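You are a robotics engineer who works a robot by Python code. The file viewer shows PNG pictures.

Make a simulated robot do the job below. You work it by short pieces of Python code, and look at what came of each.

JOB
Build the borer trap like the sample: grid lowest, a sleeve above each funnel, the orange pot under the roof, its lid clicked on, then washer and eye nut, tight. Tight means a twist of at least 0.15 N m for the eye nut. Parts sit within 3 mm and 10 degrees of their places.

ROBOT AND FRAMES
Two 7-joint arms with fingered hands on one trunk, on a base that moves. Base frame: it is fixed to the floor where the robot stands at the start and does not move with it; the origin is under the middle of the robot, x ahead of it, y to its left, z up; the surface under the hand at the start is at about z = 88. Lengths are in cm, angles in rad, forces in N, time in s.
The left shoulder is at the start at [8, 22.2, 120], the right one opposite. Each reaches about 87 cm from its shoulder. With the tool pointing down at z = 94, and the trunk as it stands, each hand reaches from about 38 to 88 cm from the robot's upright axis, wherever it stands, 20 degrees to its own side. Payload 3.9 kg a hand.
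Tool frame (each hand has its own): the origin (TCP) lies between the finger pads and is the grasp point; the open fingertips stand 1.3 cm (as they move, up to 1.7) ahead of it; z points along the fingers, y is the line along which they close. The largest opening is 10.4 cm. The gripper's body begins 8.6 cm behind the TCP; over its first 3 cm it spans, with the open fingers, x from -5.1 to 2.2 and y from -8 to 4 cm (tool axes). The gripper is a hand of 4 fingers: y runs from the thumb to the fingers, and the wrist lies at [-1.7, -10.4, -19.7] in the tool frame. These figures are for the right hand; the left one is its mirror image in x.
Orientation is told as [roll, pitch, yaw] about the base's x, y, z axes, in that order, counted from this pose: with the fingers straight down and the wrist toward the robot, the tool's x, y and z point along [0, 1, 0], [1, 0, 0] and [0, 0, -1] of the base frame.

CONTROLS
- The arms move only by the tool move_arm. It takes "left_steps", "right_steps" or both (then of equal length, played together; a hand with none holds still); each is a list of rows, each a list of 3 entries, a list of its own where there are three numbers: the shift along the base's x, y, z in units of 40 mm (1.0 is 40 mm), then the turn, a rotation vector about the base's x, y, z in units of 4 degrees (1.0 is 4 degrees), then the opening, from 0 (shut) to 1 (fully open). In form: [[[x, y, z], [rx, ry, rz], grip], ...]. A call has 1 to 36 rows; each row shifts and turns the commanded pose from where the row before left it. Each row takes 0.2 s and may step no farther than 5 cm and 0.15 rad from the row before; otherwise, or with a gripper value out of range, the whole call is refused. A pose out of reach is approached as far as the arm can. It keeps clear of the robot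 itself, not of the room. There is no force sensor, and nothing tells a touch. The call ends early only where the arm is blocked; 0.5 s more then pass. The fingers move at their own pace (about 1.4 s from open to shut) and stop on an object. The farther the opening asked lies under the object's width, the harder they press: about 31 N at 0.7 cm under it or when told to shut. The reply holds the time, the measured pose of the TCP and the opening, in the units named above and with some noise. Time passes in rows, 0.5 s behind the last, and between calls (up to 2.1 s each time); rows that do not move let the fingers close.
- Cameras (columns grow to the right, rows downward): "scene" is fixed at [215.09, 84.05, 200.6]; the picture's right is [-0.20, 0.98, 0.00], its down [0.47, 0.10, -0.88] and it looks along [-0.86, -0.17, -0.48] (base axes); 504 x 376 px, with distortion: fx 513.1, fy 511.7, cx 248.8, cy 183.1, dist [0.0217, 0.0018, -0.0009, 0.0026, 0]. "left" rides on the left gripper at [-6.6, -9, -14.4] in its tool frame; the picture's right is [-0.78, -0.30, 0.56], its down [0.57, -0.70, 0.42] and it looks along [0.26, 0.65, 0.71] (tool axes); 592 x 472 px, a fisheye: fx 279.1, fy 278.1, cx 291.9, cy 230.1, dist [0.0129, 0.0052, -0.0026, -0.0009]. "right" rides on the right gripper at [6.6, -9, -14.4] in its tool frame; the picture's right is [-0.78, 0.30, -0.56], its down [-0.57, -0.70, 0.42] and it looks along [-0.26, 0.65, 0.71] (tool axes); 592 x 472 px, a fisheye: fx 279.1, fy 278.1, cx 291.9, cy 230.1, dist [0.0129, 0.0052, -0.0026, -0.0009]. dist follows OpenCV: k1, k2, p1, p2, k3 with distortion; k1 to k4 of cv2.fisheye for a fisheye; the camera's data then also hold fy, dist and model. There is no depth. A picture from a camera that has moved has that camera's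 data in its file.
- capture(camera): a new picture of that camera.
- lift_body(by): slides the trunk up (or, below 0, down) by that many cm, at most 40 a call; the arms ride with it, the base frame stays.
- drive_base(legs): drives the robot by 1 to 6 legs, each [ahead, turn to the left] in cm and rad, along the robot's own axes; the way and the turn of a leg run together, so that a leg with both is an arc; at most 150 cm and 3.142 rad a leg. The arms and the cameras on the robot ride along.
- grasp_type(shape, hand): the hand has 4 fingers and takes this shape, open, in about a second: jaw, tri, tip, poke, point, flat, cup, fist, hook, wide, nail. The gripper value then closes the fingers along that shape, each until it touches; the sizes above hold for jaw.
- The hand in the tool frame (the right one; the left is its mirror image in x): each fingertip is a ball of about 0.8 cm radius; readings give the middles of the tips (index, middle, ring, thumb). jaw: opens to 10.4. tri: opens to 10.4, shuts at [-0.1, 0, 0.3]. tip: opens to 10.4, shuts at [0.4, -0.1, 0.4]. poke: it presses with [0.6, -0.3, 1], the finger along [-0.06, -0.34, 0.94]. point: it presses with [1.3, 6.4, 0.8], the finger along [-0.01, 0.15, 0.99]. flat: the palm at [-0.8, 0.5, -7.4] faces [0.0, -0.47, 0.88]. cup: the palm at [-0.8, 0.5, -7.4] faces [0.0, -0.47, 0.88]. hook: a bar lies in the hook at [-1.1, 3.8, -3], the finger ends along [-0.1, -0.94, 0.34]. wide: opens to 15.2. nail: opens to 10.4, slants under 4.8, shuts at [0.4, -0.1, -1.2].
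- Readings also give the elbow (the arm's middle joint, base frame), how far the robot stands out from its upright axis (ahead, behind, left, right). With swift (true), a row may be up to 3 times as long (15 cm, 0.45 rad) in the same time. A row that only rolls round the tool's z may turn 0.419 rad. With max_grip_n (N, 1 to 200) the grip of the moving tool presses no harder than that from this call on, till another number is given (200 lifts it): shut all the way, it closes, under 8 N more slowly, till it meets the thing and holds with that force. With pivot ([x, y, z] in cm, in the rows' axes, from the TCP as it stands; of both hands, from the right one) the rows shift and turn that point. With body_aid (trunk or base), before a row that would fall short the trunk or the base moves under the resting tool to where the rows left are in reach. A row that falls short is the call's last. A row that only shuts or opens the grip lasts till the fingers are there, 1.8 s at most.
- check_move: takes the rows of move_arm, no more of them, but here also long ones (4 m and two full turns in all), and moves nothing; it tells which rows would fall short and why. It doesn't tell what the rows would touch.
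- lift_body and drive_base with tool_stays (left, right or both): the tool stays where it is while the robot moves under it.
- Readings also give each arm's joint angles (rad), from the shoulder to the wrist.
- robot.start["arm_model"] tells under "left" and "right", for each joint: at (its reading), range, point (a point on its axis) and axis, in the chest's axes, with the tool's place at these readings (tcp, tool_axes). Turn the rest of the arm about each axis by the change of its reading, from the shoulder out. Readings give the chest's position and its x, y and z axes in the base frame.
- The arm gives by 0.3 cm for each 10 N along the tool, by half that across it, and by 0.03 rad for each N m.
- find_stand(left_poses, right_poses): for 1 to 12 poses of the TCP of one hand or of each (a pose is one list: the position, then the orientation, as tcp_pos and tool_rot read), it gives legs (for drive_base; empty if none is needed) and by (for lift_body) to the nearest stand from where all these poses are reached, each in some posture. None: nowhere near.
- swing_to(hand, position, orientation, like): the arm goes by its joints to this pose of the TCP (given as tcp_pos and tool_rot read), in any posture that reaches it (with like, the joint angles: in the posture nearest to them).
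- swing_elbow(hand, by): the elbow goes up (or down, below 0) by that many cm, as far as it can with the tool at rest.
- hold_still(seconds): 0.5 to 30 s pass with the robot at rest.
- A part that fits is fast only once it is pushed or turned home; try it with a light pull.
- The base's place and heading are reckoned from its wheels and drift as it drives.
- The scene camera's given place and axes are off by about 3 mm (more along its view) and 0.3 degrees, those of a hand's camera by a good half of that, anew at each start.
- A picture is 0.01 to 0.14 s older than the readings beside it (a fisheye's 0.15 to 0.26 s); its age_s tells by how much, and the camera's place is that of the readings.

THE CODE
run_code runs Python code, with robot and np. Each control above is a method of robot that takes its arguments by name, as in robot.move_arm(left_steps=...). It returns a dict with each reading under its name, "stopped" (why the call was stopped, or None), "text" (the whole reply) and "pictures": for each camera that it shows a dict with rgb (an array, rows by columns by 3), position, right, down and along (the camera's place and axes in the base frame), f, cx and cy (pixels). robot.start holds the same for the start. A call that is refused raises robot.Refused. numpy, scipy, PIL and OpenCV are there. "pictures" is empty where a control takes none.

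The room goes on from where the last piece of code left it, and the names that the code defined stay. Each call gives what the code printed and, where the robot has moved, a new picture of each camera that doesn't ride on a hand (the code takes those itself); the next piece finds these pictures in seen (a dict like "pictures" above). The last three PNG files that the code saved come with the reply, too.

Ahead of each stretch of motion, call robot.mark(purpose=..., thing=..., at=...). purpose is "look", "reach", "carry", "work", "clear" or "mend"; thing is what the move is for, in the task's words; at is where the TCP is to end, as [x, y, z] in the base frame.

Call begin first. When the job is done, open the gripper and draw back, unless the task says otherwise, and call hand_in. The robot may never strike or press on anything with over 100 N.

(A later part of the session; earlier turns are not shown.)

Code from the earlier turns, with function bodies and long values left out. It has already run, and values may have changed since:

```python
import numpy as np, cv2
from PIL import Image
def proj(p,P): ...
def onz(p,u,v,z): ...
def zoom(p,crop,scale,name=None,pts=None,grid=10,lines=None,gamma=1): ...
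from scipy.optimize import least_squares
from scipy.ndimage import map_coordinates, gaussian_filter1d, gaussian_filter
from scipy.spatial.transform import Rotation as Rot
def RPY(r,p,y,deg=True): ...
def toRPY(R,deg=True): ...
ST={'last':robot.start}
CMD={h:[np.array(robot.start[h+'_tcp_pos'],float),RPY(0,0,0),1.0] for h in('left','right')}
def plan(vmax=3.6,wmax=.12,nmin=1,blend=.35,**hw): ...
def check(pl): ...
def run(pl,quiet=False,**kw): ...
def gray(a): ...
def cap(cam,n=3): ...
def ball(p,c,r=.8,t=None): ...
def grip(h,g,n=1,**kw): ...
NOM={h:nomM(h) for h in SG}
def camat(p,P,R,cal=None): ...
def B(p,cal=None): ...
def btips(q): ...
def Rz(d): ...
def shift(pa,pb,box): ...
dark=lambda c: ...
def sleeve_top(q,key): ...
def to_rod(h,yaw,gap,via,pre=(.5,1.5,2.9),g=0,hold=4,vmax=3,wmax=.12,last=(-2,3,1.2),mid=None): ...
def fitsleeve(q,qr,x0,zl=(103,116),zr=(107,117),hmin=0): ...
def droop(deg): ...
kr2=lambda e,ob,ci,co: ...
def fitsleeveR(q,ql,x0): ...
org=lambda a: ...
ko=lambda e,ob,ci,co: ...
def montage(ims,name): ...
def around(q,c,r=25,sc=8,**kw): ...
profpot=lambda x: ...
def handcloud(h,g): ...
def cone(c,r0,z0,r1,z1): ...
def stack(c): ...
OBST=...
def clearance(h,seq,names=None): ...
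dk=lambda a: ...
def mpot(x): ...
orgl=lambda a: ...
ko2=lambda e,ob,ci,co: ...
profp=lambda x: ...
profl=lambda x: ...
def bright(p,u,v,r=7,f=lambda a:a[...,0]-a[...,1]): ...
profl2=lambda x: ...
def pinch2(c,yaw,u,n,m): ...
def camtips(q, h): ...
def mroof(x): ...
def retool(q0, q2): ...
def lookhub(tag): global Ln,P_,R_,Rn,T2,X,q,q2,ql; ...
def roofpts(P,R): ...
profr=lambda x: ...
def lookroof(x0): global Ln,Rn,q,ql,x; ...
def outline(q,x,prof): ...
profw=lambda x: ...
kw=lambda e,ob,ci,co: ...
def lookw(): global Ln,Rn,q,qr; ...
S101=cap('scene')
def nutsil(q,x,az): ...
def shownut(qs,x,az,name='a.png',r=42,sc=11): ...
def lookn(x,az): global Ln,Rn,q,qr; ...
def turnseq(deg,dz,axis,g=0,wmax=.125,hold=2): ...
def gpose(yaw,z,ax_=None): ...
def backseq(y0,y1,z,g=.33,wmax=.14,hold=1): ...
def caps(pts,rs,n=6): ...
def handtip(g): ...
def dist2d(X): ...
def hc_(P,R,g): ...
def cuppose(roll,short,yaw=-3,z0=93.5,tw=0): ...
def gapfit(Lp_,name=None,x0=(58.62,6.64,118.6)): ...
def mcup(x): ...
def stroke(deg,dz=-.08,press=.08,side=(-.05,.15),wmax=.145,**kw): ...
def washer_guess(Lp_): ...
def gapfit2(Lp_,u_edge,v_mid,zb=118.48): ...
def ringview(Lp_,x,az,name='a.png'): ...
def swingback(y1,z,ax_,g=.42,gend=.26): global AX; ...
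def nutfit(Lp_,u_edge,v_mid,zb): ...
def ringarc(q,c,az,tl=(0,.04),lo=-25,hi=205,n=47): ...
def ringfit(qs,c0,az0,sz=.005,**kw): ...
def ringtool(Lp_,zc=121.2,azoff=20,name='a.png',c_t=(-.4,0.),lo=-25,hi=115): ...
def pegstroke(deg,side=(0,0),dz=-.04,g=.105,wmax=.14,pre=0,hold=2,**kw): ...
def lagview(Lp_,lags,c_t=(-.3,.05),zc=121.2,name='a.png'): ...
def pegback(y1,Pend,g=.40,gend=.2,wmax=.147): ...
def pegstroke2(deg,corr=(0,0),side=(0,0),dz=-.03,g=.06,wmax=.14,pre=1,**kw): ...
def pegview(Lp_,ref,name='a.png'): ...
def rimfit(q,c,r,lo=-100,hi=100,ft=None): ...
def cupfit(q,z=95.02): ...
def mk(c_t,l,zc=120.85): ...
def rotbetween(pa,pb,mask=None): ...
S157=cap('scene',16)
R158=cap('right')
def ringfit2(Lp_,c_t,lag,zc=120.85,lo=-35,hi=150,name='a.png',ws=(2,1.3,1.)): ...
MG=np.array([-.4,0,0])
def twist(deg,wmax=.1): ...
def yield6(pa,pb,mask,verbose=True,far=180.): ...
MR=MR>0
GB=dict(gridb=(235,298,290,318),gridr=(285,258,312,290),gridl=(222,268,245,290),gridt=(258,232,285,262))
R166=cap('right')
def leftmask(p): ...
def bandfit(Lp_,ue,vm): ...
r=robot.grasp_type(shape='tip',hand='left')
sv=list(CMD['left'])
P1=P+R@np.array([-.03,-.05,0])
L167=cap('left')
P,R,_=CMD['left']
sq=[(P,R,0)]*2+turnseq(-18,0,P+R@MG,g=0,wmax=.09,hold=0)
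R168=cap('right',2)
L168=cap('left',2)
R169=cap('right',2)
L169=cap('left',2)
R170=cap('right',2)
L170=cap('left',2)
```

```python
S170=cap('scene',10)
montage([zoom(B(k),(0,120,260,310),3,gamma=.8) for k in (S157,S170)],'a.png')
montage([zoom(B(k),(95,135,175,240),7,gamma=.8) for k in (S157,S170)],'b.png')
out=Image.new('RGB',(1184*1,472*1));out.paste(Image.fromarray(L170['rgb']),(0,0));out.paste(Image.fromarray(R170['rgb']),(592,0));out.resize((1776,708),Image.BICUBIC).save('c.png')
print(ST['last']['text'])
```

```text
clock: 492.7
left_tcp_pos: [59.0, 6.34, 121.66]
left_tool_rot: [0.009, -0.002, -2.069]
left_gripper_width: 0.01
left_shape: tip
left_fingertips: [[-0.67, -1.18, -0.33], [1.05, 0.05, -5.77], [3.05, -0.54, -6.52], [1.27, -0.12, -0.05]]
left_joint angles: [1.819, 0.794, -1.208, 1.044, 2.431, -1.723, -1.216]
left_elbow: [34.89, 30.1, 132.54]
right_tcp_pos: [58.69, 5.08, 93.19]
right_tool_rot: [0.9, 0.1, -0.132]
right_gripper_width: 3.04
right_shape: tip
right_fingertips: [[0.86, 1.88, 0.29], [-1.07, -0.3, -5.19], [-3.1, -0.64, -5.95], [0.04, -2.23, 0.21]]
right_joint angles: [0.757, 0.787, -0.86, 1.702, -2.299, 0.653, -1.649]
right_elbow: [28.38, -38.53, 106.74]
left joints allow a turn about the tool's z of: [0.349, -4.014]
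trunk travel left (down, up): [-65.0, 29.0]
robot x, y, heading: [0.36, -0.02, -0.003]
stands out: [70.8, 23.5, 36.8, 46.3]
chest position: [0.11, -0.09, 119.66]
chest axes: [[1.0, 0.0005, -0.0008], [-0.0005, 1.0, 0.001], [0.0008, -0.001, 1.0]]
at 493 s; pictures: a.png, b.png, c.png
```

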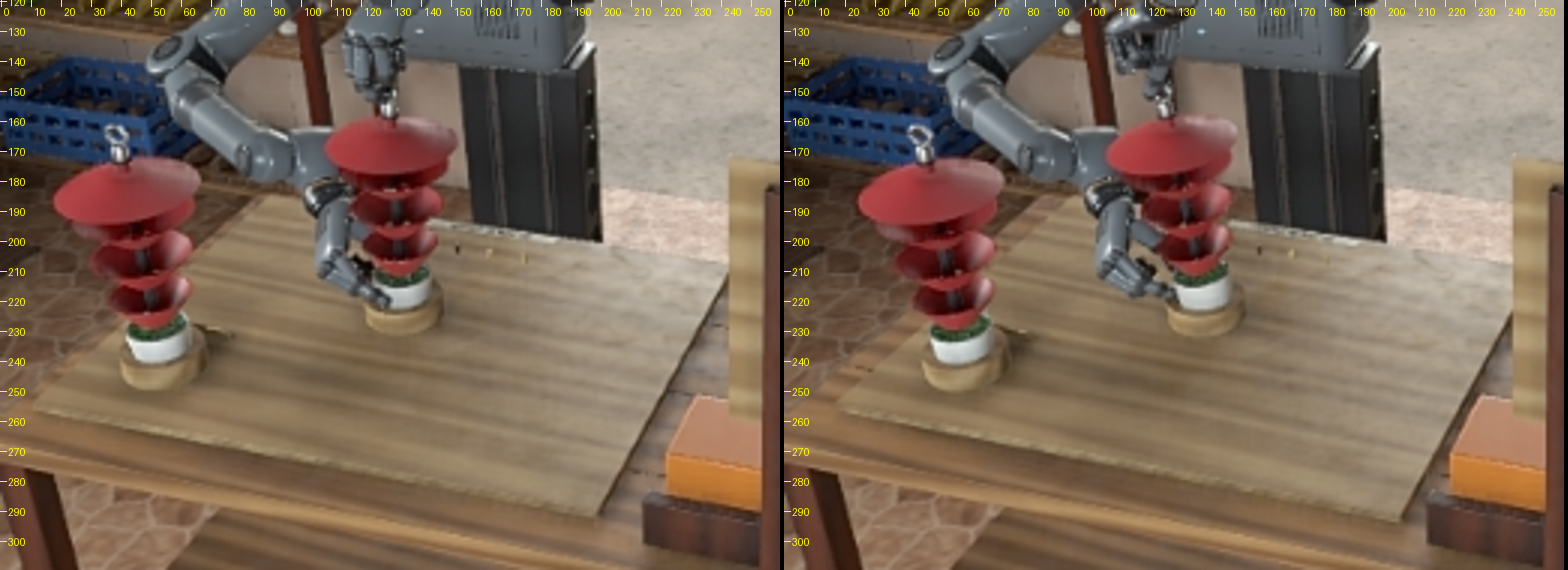

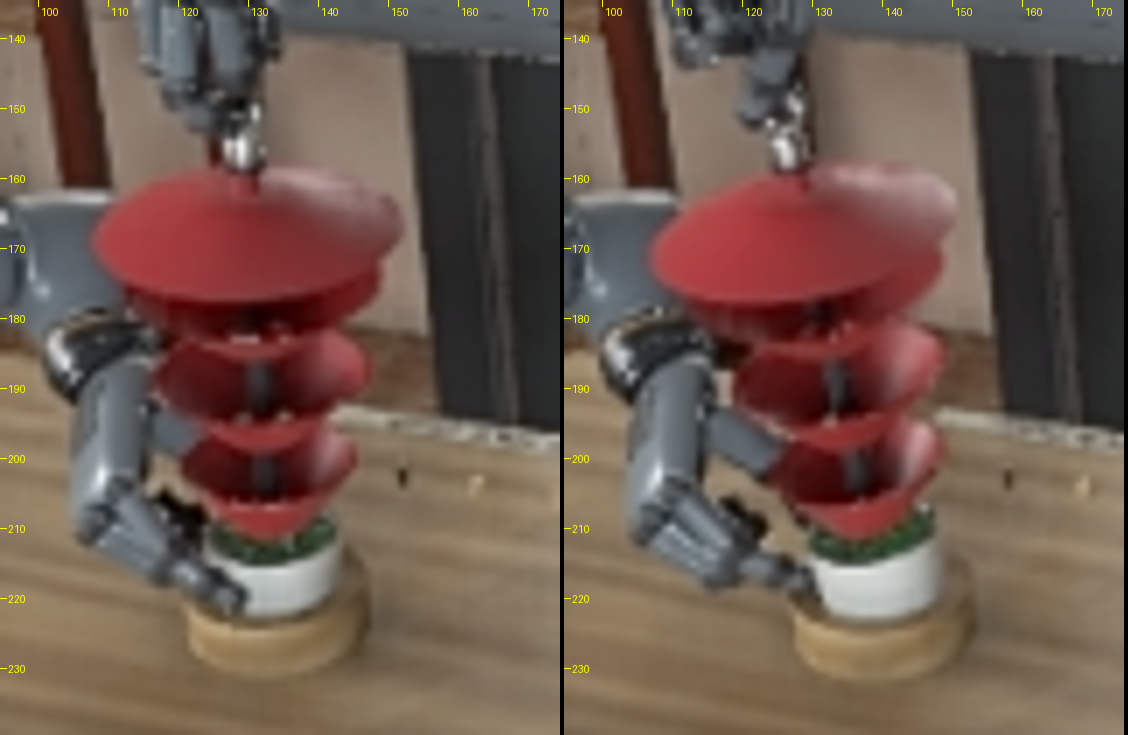

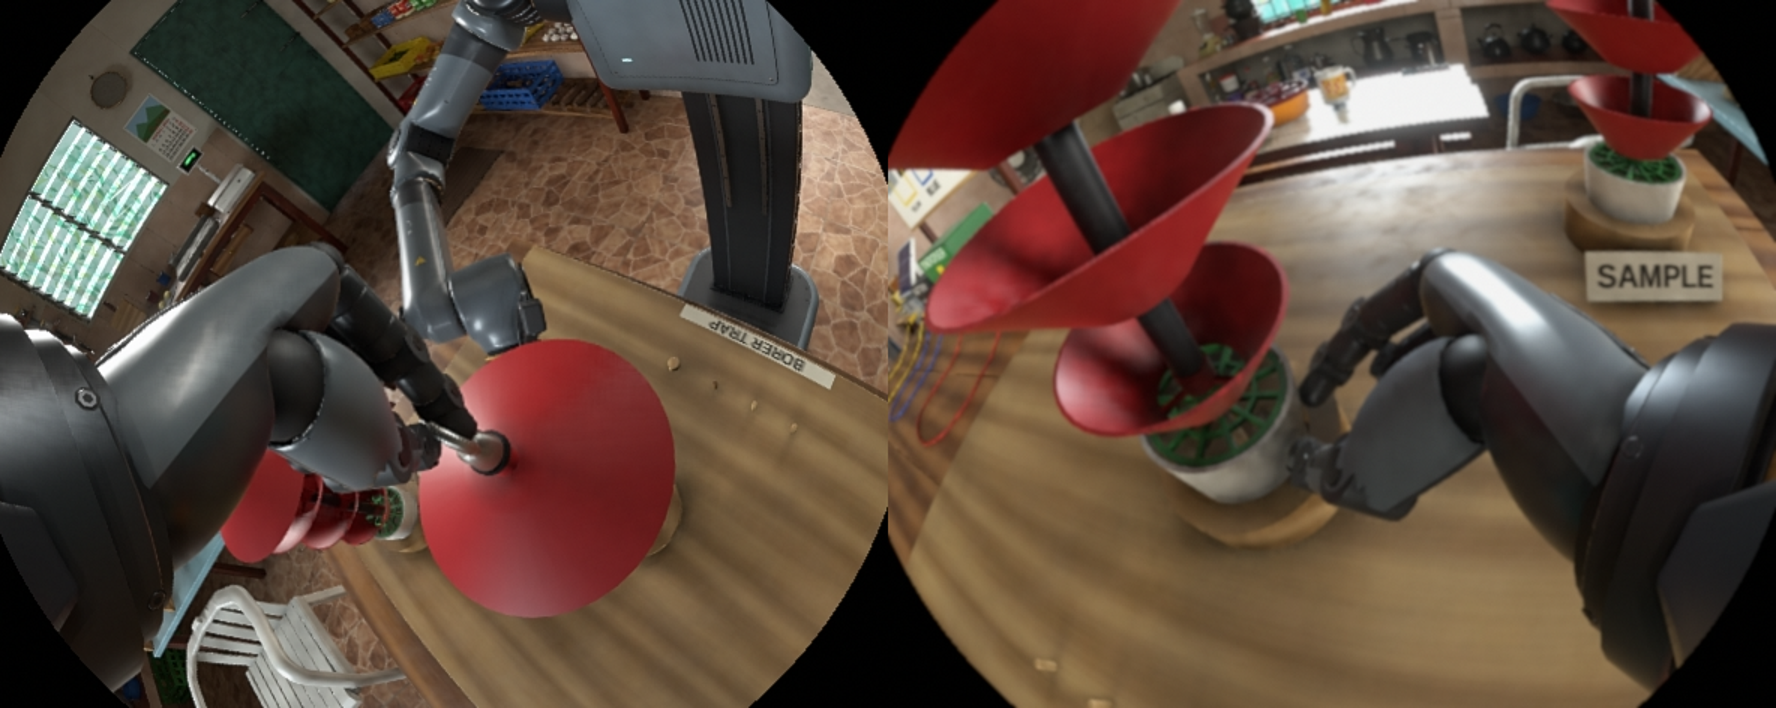

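```python
def shift2(pa,pb,box,d0):
    x0,y0,x1,y1=box;a=gaussian_filter(gray(pa['rgb']).astype(float),.7);b=gaussian_filter(gray(pb['rgb']).astype(float),.7)
    Y,X=np.mgrid[y0:y1,x0:x1];A=map_coordinates(a,[Y,X],order=3,prefilter=False)
    return least_squares(lambda d:(map_coordinates(b,[Y+d[1],X+d[0]],order=3,prefilter=False)*d[2]+d[3]-A).ravel(),[d0[0],d0[1],1,0],loss='soft_l1',f_scale=2).x[:2]
def boardshift(S_,d0=(6,.7)):
    q=B(S101);o={}
    for k,b,z in (('sample',(40,222,68,252),92),('base',(128,224,148,233),90),('pegs',(147,198,178,210),89.5),('corner',(185,278,203,296),89)):
        d=shift2(S101,S_,b,d0);c=((b[0]+b[2])/2,(b[1]+b[3])/2)
        o[k]=(onz(q,c[0]+d[0],c[1]+d[1],z)-onz(q,c[0],c[1],z))[:2].round(2)
    return o
print(boardshift(S170))
Pr,Rr,_=CMD['right'];Pl,Rl,_=CMD['left'];Pl2=Pl+[0,2.0,-.05]
robot.mark(purpose='mend',thing='borer trap',at=[float(v) for v in Pl2])
pl=plan(vmax=.55,nmin=5,left=[(Pl2,Rl,0)]);n=len(pl['left'])
pl['right']=[(Pr+np.array([0,-.8,0])*min(1,(i+1)/3),Rr,.85) for i in range(n)]
run(pl,max_grip_n=5)
L171=cap('left');R171=cap('right');S171=cap('scene',10);print(ST['last']['left_fingertips'],ST['last']['right_fingertips']);print(boardshift(S171))
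pegview(L171,L170)
montage([zoom(B(k),(95,135,175,240),7,gamma=.8) for k in (S170,S171)],'b.png')
```

```text
{'sample': array([-0.32,  2.37]), 'base': array([-0.  ,  2.49]), 'pegs': array([0.07, 2.71]), 'corner': array([-0.  ,  2.45])}
left t 494.4 pos [ 58.72   8.44 121.54] rpy [   0.11    0.06 -118.72] w 0.01 err [-0.11 -0.    0.18] [-0.   -0.13 -0.72] q [ 1.8   0.84 -1.2   1.07  2.43 -1.75 -1.23]
right t 494.4 pos [58.37  4.54 93.43] rpy [51.8   5.5  -7.22] w 8.91 err [-0.21 -0.29  0.18] [ 0.   -0.01  0.1 ] q [ 0.75  0.81 -0.86  1.71 -2.27  0.64 -1.67]
[[-0.65, -0.69, -0.06], [1.11, -0.32, -5.43], [2.98, -0.6, -6.21], [0.24, 0.59, -0.1]] [[1.11, 5.07, 0.49], [-1.17, -0.39, -4.63], [-3.03, -0.74, -5.47], [0.01, -5.35, 0.25]]
{'sample': array([-0.32,  2.38]), 'base': array([0.14, 2.53]), 'pegs': array([0.04, 2.75]), 'corner': array([-0.01,  2.46])}
at 494 s; pictures: scene, a.png, b.png
```

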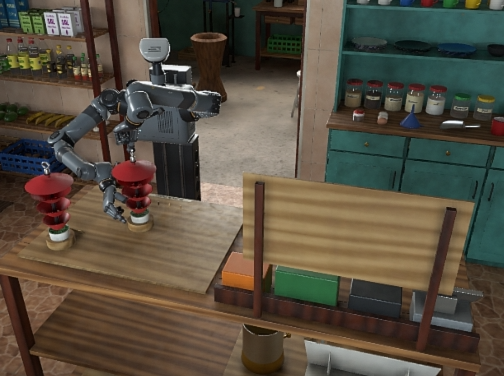

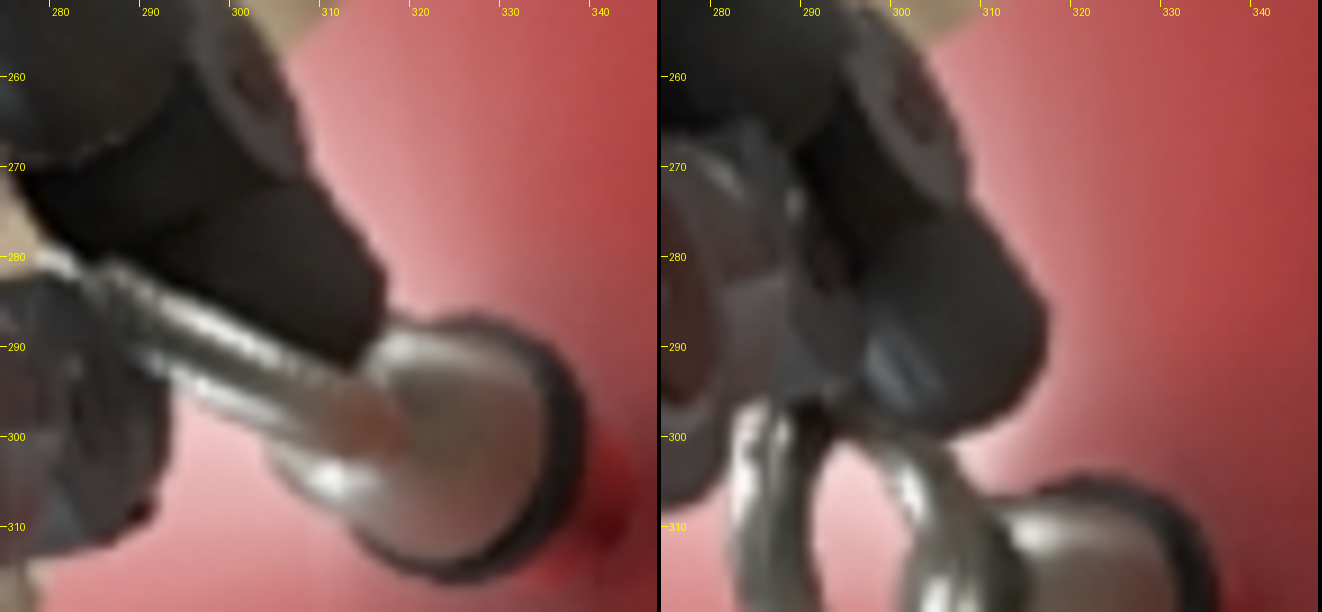

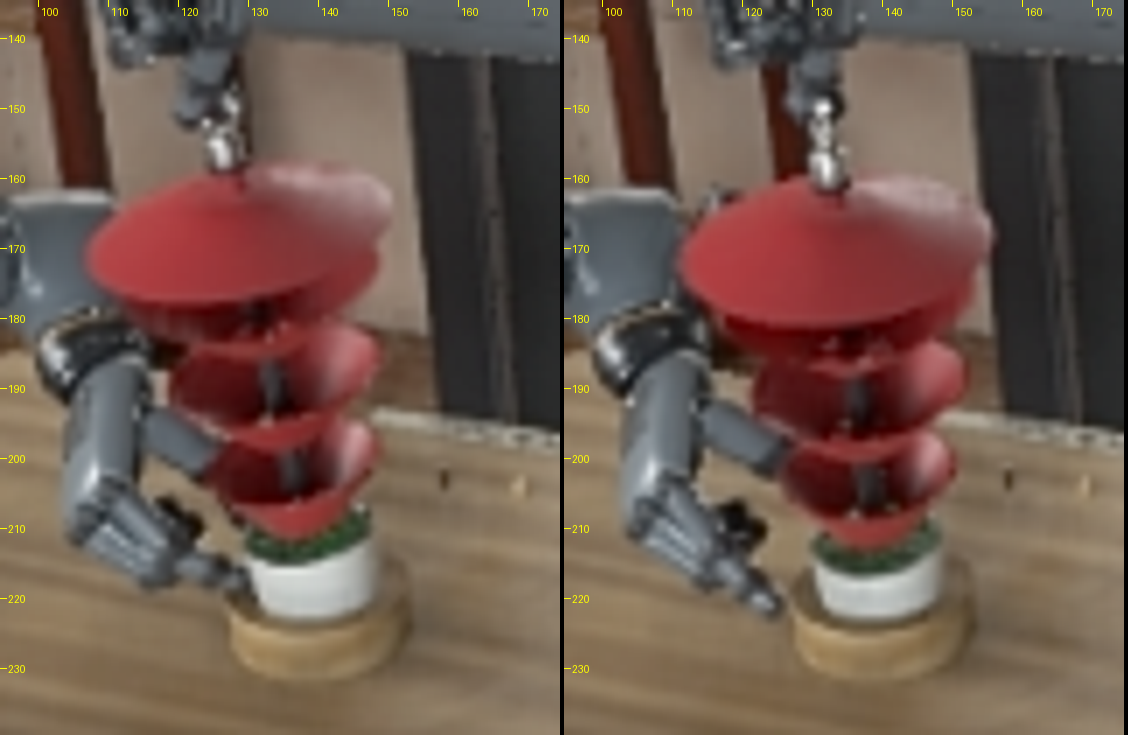

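```python
L171b=cap('left',6);q=B(L171b);T=btips(q)
montage([zoom(q,(255,250,355,355),7,gamma=.65),zoom(q,(255,250,355,355),7,gamma=.65,lines=[ball(q,t,.6) for t in T[[0,3]]])],'a.png')
around(B(S171),[59,9,121],18,20,gamma=.7,name='b.png')
Image.fromarray(R171['rgb']).resize((1184,944),Image.BICUBIC).save('c.png')
```

```text
at 494 s; pictures: a.png, b.png, c.png
```

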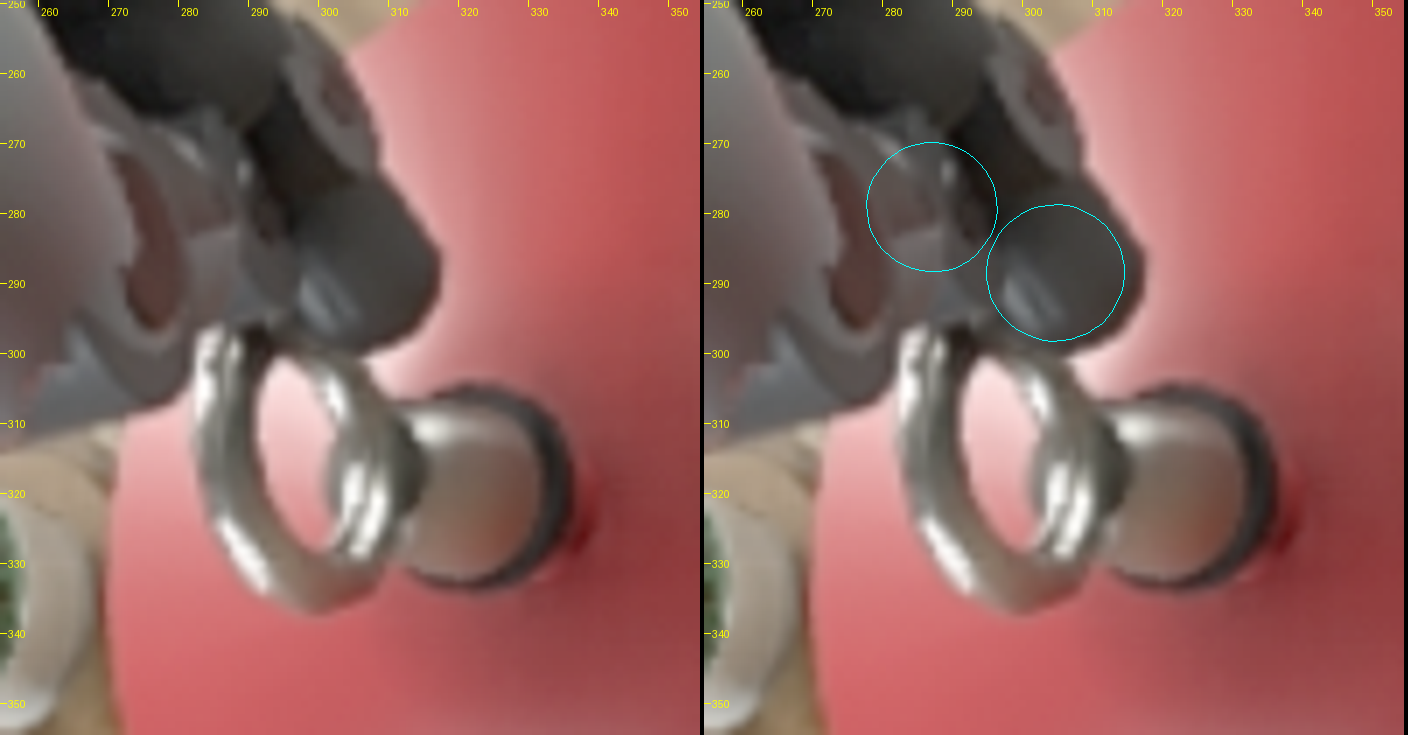

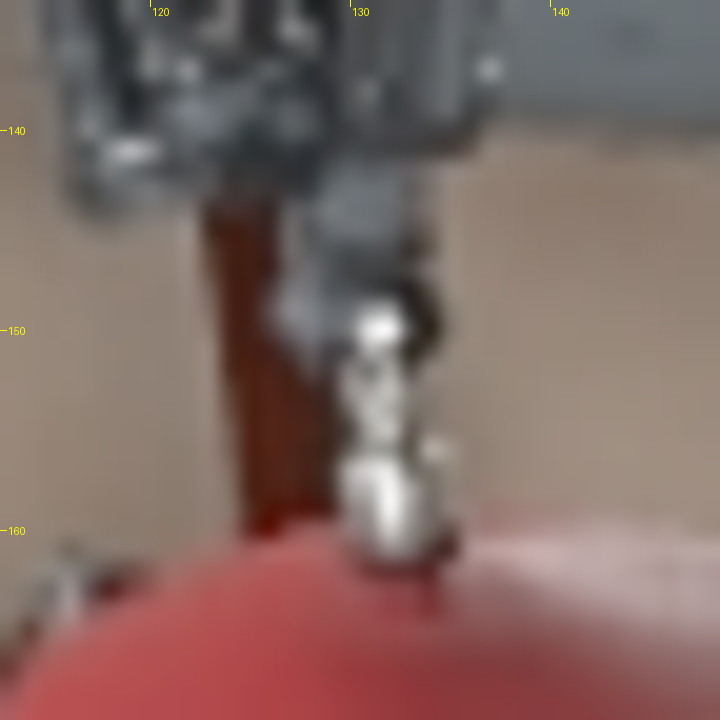

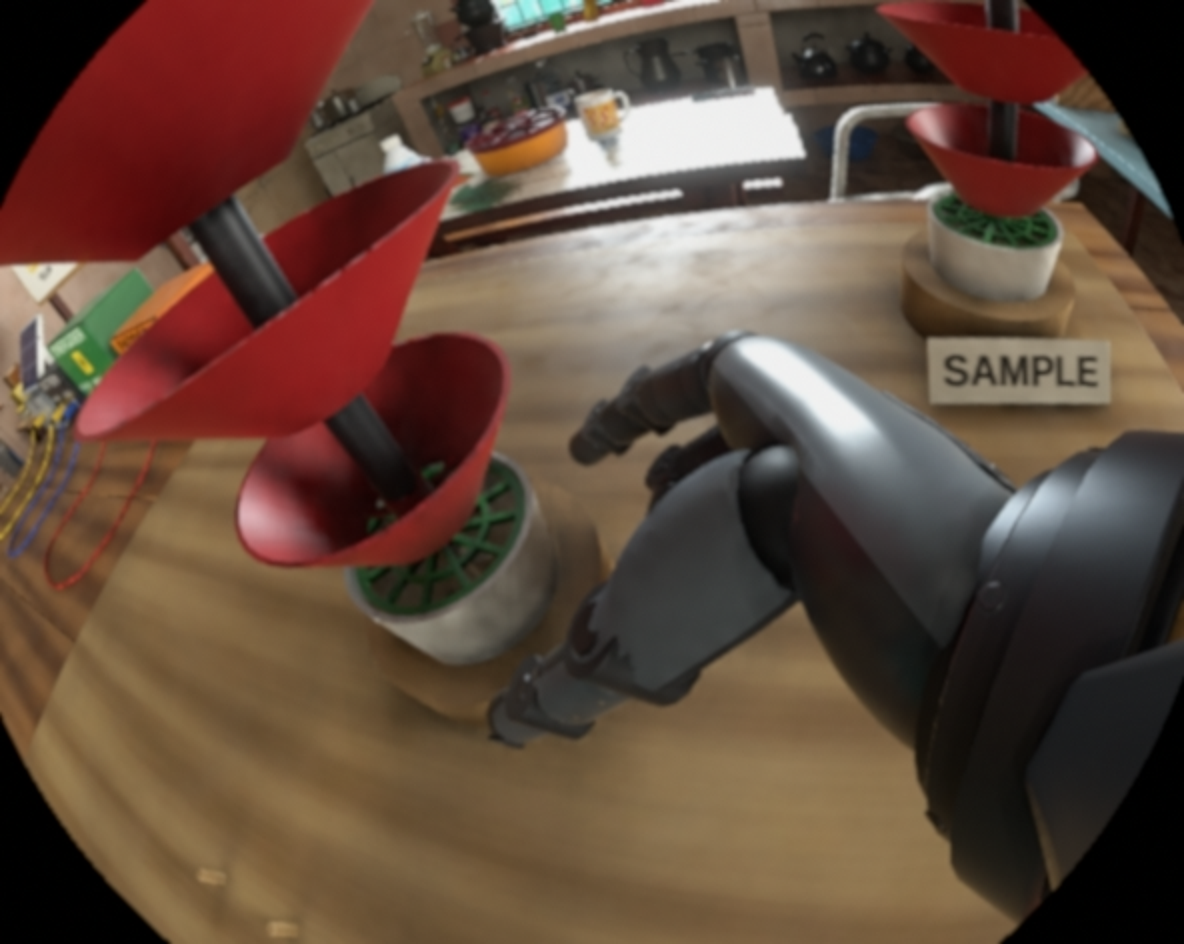

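```python
Pl,Rl,_=CMD['left']
P1=Pl+[-1.3,-.3,.15];P2=P1+[-.4,-.1,3.6]
robot.mark(purpose='clear',thing='eye nut',at=[float(v) for v in P2])
pl=plan(vmax=.35,left=[(P1,Rl,0)]);sv=list(CMD['left']);CMD['left']=[P1,Rl,0]
p2=plan(vmax=1.2,left=[(P1+[-.25,-.05,2.2],Rl,0),(P2,Rl,.3)]);CMD['left']=sv
pl['left']+=p2['left'];run(pl)
L172=cap('left',6);R172=cap('right',6);S172=cap('scene',12);print(boardshift(S172))
montage([zoom(B(k),(95,135,175,240),7,gamma=.8) for k in (S101,S172)],'a.png')
out=Image.new('RGB',(1184*1,472*1));out.paste(Image.fromarray(L172['rgb']),(0,0));out.paste(Image.fromarray(R172['rgb']),(592,0));out.resize((1776,708),Image.BICUBIC).save('b.png')
```

```text
left t 497.3 pos [ 57.28   8.25 125.43] rpy [   0.11    0.06 -118.72] w 2.45 err [0.15 0.21 0.32] [-0.   -0.13 -0.72] q [ 1.87  0.85 -1.19  1.06  2.46 -1.79 -1.18]
{'sample': array([-0.32,  2.38]), 'base': array([0.14, 2.55]), 'pegs': array([0.01, 2.73]), 'corner': array([0.01, 2.45])}
at 497 s; pictures: scene, a.png, b.png
```

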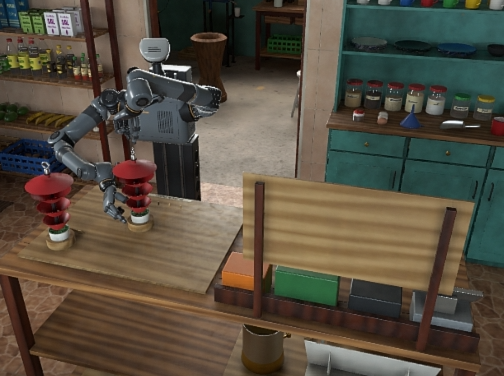

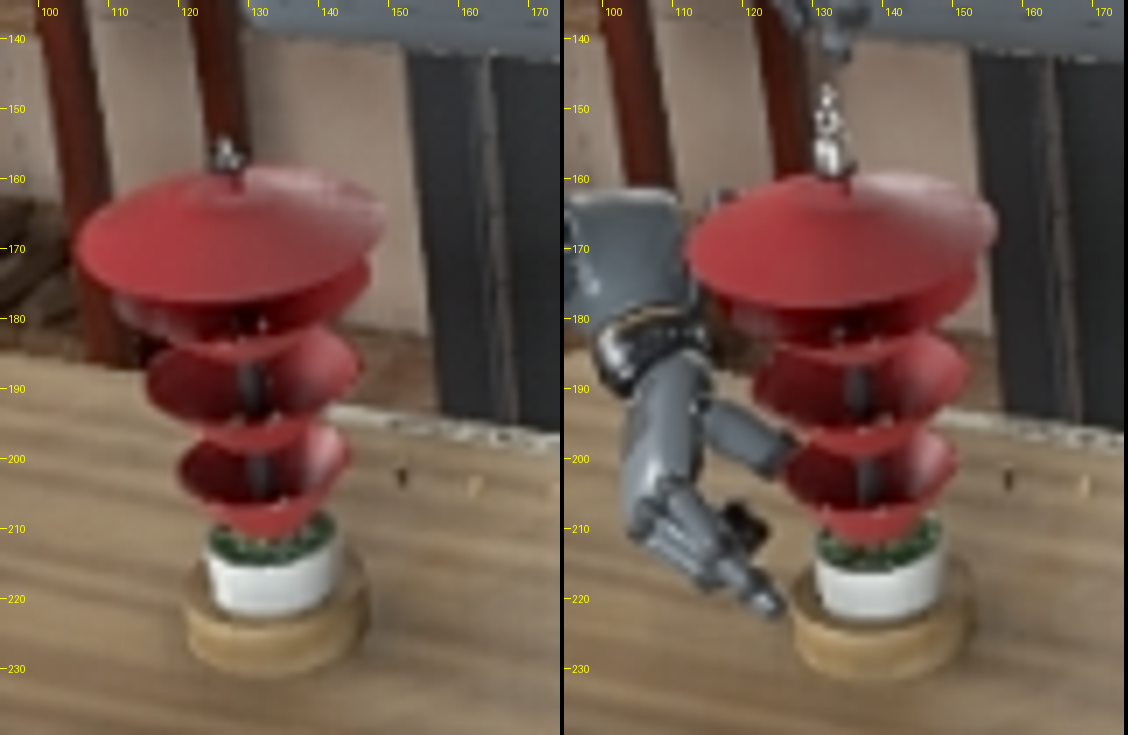

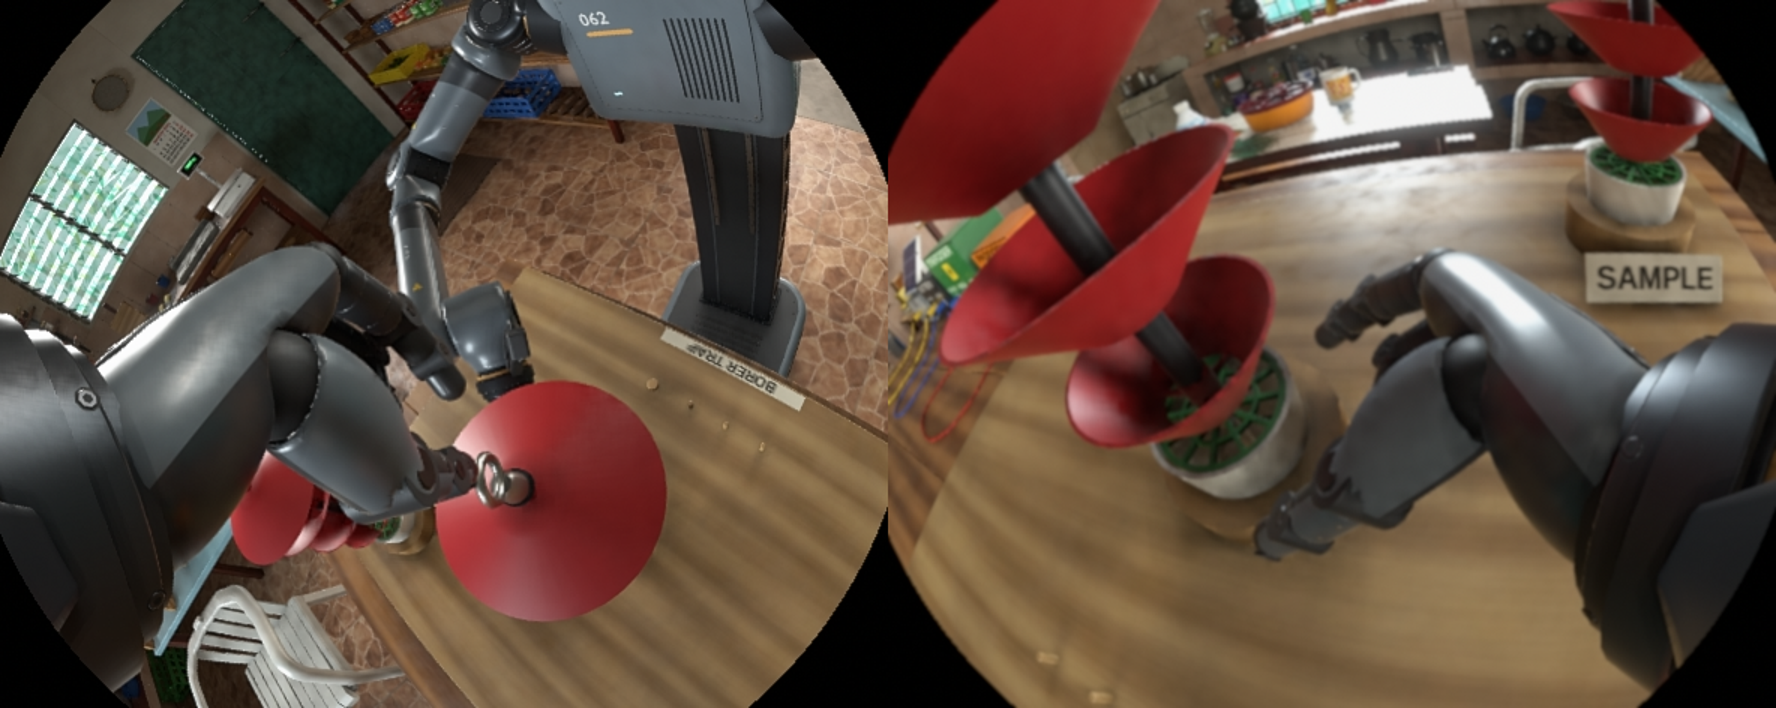

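```python
def topview(p,c,z,r=4.2,n=300,gamma=.6):
    q=B(p);s=np.linspace(-r,r,n);Yy,Xx=np.meshgrid(-s,-s)
    P=np.stack([c[0]+Xx,c[1]+Yy,np.full_like(Xx,z)],-1).reshape(-1,3);u=proj(q,P)
    a=np.stack([map_coordinates(q['rgb'][...,k].astype(float),[u[:,1],u[:,0]],order=1) for k in range(3)],-1).reshape(n,n,3)
    return Image.fromarray((255*(a/255)**gamma).astype(np.uint8))
L_=[(R158,(58.5,6.7)),(R166,(58.5,6.7)),(R168,(58.5,6.7)),(R169,(58.7,6.8)),(R170,(58.7,8.6)),(R172,(58.6,9.15))]
out=Image.new('RGB',(304*6,608))
for i,(p,c) in enumerate(L_):
    out.paste(topview(p,c,94.9),(304*i,0));out.paste(topview(p,c,96.3,r=2.5,gamma=.5),(304*i,304))
out.save('a.png')
ims=[]
for k,ct,l,lo,hi in ((L168,(-.35,.5),0,-30,110),(L169,(.1,.1),-15,-30,110),(L171b,(.35,-1.3),72,100,230),(L172,None,None,0,0)):
    q=B(k);yaw=toRPY(q['R'])[2]
    if ct is None:
        x,im=ringfit2(k,(q['R'].T@(np.r_[58.6,9.15,120.85]-q['P']))[:2],70,lo=-20,hi=200,name=None,ws=(3,1.5,1));im=around(q,np.r_[x[:2],120],34,8,lines=ringarc(q,np.r_[x[:2],120.85],x[2],tl=(0,0)),gamma=.8)
    else:
        x,im=ringfit2(k,ct,l,lo=lo,hi=hi,name=None,ws=(3,1.5,1));im=around(q,np.r_[x[:2],120],34,6,lines=ringarc(q,np.r_[x[:2],120.85],x[2],tl=(0,0)),gamma=.8)
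    ims.append(im)
montage(ims,'b.png')
```

```text
n 47 med res 0.47
ring [ 58.42   6.32 -92.65] tool [-0.54  0.4   0.71] lag 5.8
   n 18 med res 0.2
ring [ 59.16   6.59 -90.37] tool [ 0.17 -0.12  0.57] lag 7.4
   n 44 med res 0.23
ring [ 59.63   9.66 -52.82] tool [ 0.23 -1.49  0.68] lag 65.8
   n 58 med res 0.3
ring [ 58.53   9.14 -39.62] tool [ 0.72 -1.46  4.58] lag 79.0
at 497 s; pictures: a.png, b.png
```

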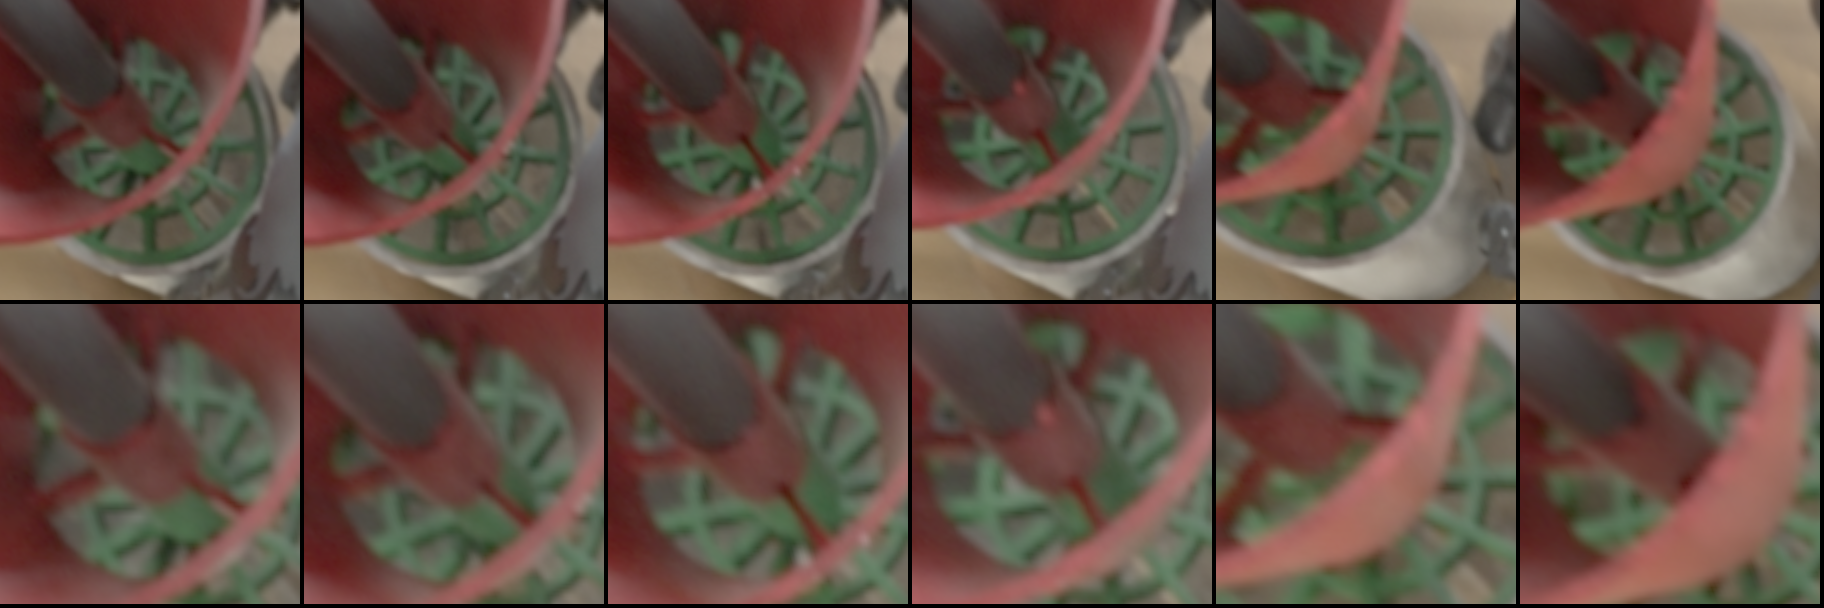

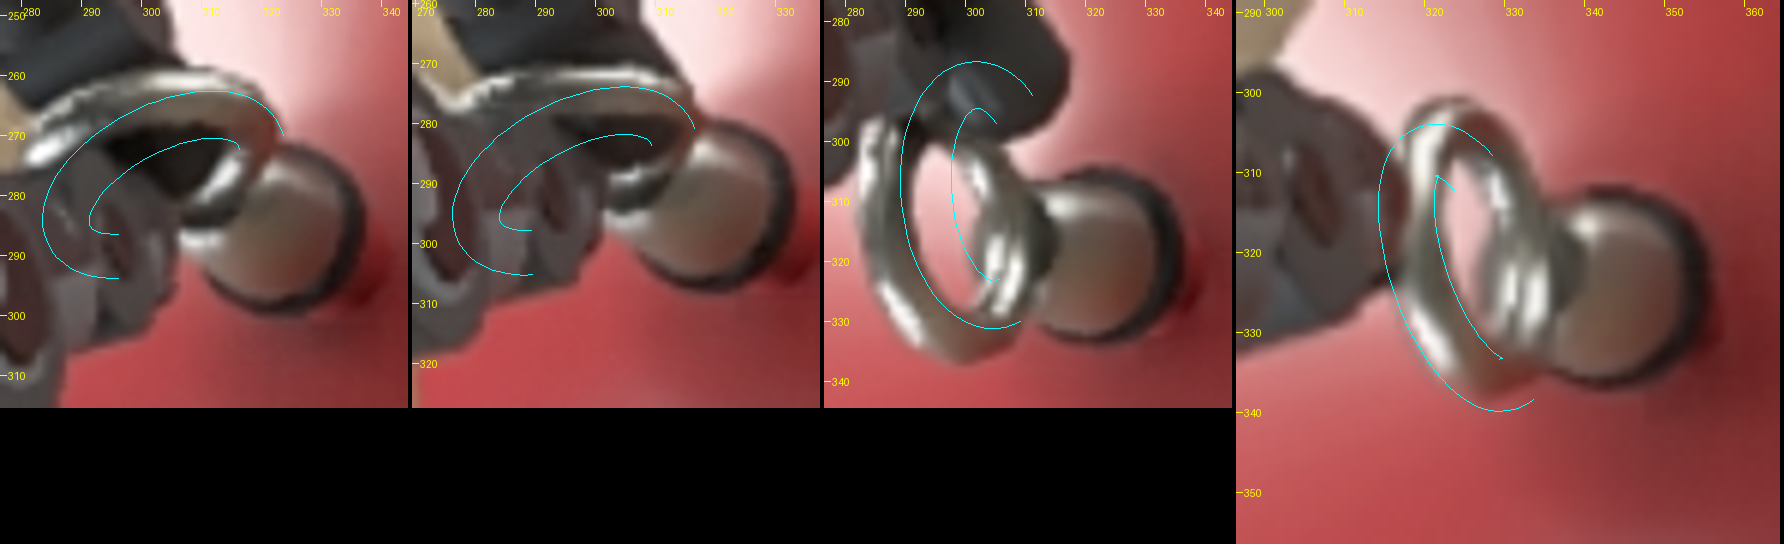

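```python
for k in ('sample','stack','roof2','label'):OBST[k+'_n']=OBST[k]+[0,2.47,0]
Pr,Rr,gr=CMD['right'];Pl,Rl,gl=CMD['left']
Rf=Rz(14)@Rot.from_euler('y',-18,degrees=True).as_matrix()@Rr
t,M=NOM['right'];cam=np.array([44.,-13.,111.]);Pf=cam-Rf@t;print('right end',Pf,toRPY(Rf))
qq=camat(R172,Pf,Rf);print('pot px',proj(qq,np.array([[58.6,9.15,114.],[58.6,9.15,95],[75.85,-15.2,114.]])))
plR=[(Pr+[-.3,-4,1.2],Rr,.9),(Pf,Rf,1.)]
plL=[(Pl+[-1,2,3.5],Rl,.6),(np.array([50,27,128.]),RPY(0,0,-50),1.)]
pl=plan(vmax=2.6,wmax=.12,left=plL,right=plR)
check(pl)
clearance('right',pl['right'],['sample_n','stack_n','roof2_n','label_n']);clearance('left',pl['left'],['stack_n','roof2_n'])
print([round(float((P+handcloud('right',g)[:,:3]@R.T)[:,2].min()),1) for P,R,g in pl['right']])
```

```text
right end [54.77 -3.94 99.47] [ 54.1  -12.34   6.54]
pot px [[141.81  99.4 ]
 [211.55 270.54]
 [447.8   36.34]]
rows 14 every row is in reach
left fingertips at the last pose, as now bent (base frame): [[50.8, 24.8, 127.8], [50.8, 28.0, 132.8], [52.0, 29.5, 133.6], [48.7, 29.0, 127.9]]
right fingertips at the last pose, as now bent (base frame): [[59.4, -2.5, 101.2], [54.6, -8.5, 101.2], [54.6, -10.3, 100.1], [49.6, -4.4, 98.2]]
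right 14 {'sample_n': (np.float64(9.7), 5), 'stack_n': (np.float64(1.2), 0), 'roof2_n': (np.float64(5.4), 0), 'label_n': (np.float64(8.6), 4)}
left 14 {'stack_n': (np.float64(13.5), 0), 'roof2_n': (np.float64(1.5), 0)}
[92.5, 92.7, 93.0, 93.3, 93.7, 94.3, 95.0, 95.6, 96.3, 96.9, 97.3, 97.6, 97.9, 98.0]
at 497 s; pictures: scene
```

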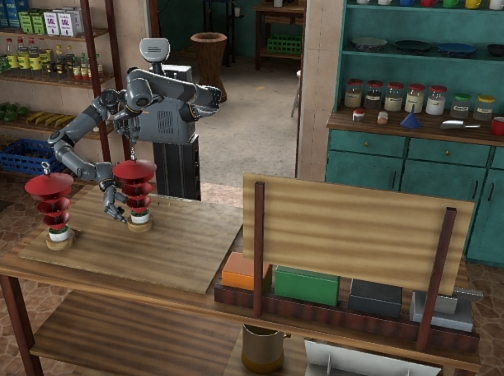

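```python
Pf2=Pf+[-3.5,-3.5,0]
pl=plan(vmax=2.6,wmax=.12,left=plL,right=[(Pr+[-.3,-4,1.2],Rr,.9),(Pf2,Rf,1.)])
c=check(pl);clearance('right',pl['right'],['sample_n','stack_n','roof2_n','label_n'])
if 'every row' in c['text']:
    robot.mark(purpose='clear',thing='borer trap',at=[float(v) for v in Pf2])
    run(pl)
    R173=cap('right',8);L173=cap('left',6);S173=cap('scene',16)
    Image.fromarray(R173['rgb']).resize((1184,944),Image.BICUBIC).save('a.png')
    Image.fromarray(L173['rgb']).resize((1184,944),Image.BICUBIC).save('b.png')
    zoom(B(S173),(10,135,175,260),7,name='c.png',gamma=.8)
```

```text
rows 14 every row is in reach
left fingertips at the last pose, as now bent (base frame): [[50.8, 24.8, 127.8], [50.8, 28.0, 132.8], [52.0, 29.5, 133.6], [48.7, 29.0, 127.9]]
right fingertips at the last pose, as now bent (base frame): [[55.9, -6.0, 101.2], [51.0, -12.0, 101.1], [51.1, -13.8, 100.0], [46.1, -7.9, 98.1]]
right 14 {'sample_n': (np.float64(9.8), 3), 'stack_n': (np.float64(1.2), 0), 'roof2_n': (np.float64(5.4), 0), 'label_n': (np.float64(8.6), 3)}
left t 500.7 pos [ 50.05  26.99 128.25] rpy [  0.06   0.23 -51.05] w 10.2 err [ 0.05 -0.01  0.25] [ 0.21  0.1  -1.05] q [ 1.91  1.74 -1.28  1.86  2.26 -1.37 -0.23]
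right t 500.7 pos [51.38 -7.65 99.66] rpy [ 53.92 -12.55   6.59] w 9.76 err [ 0.11 -0.21  0.19] [-0.16 -0.23  0.01] q [ 0.27  1.2  -0.59  1.97 -1.26  0.28 -2.96]
at 516 s; pictures: scene, a.png, b.png, c.png
```

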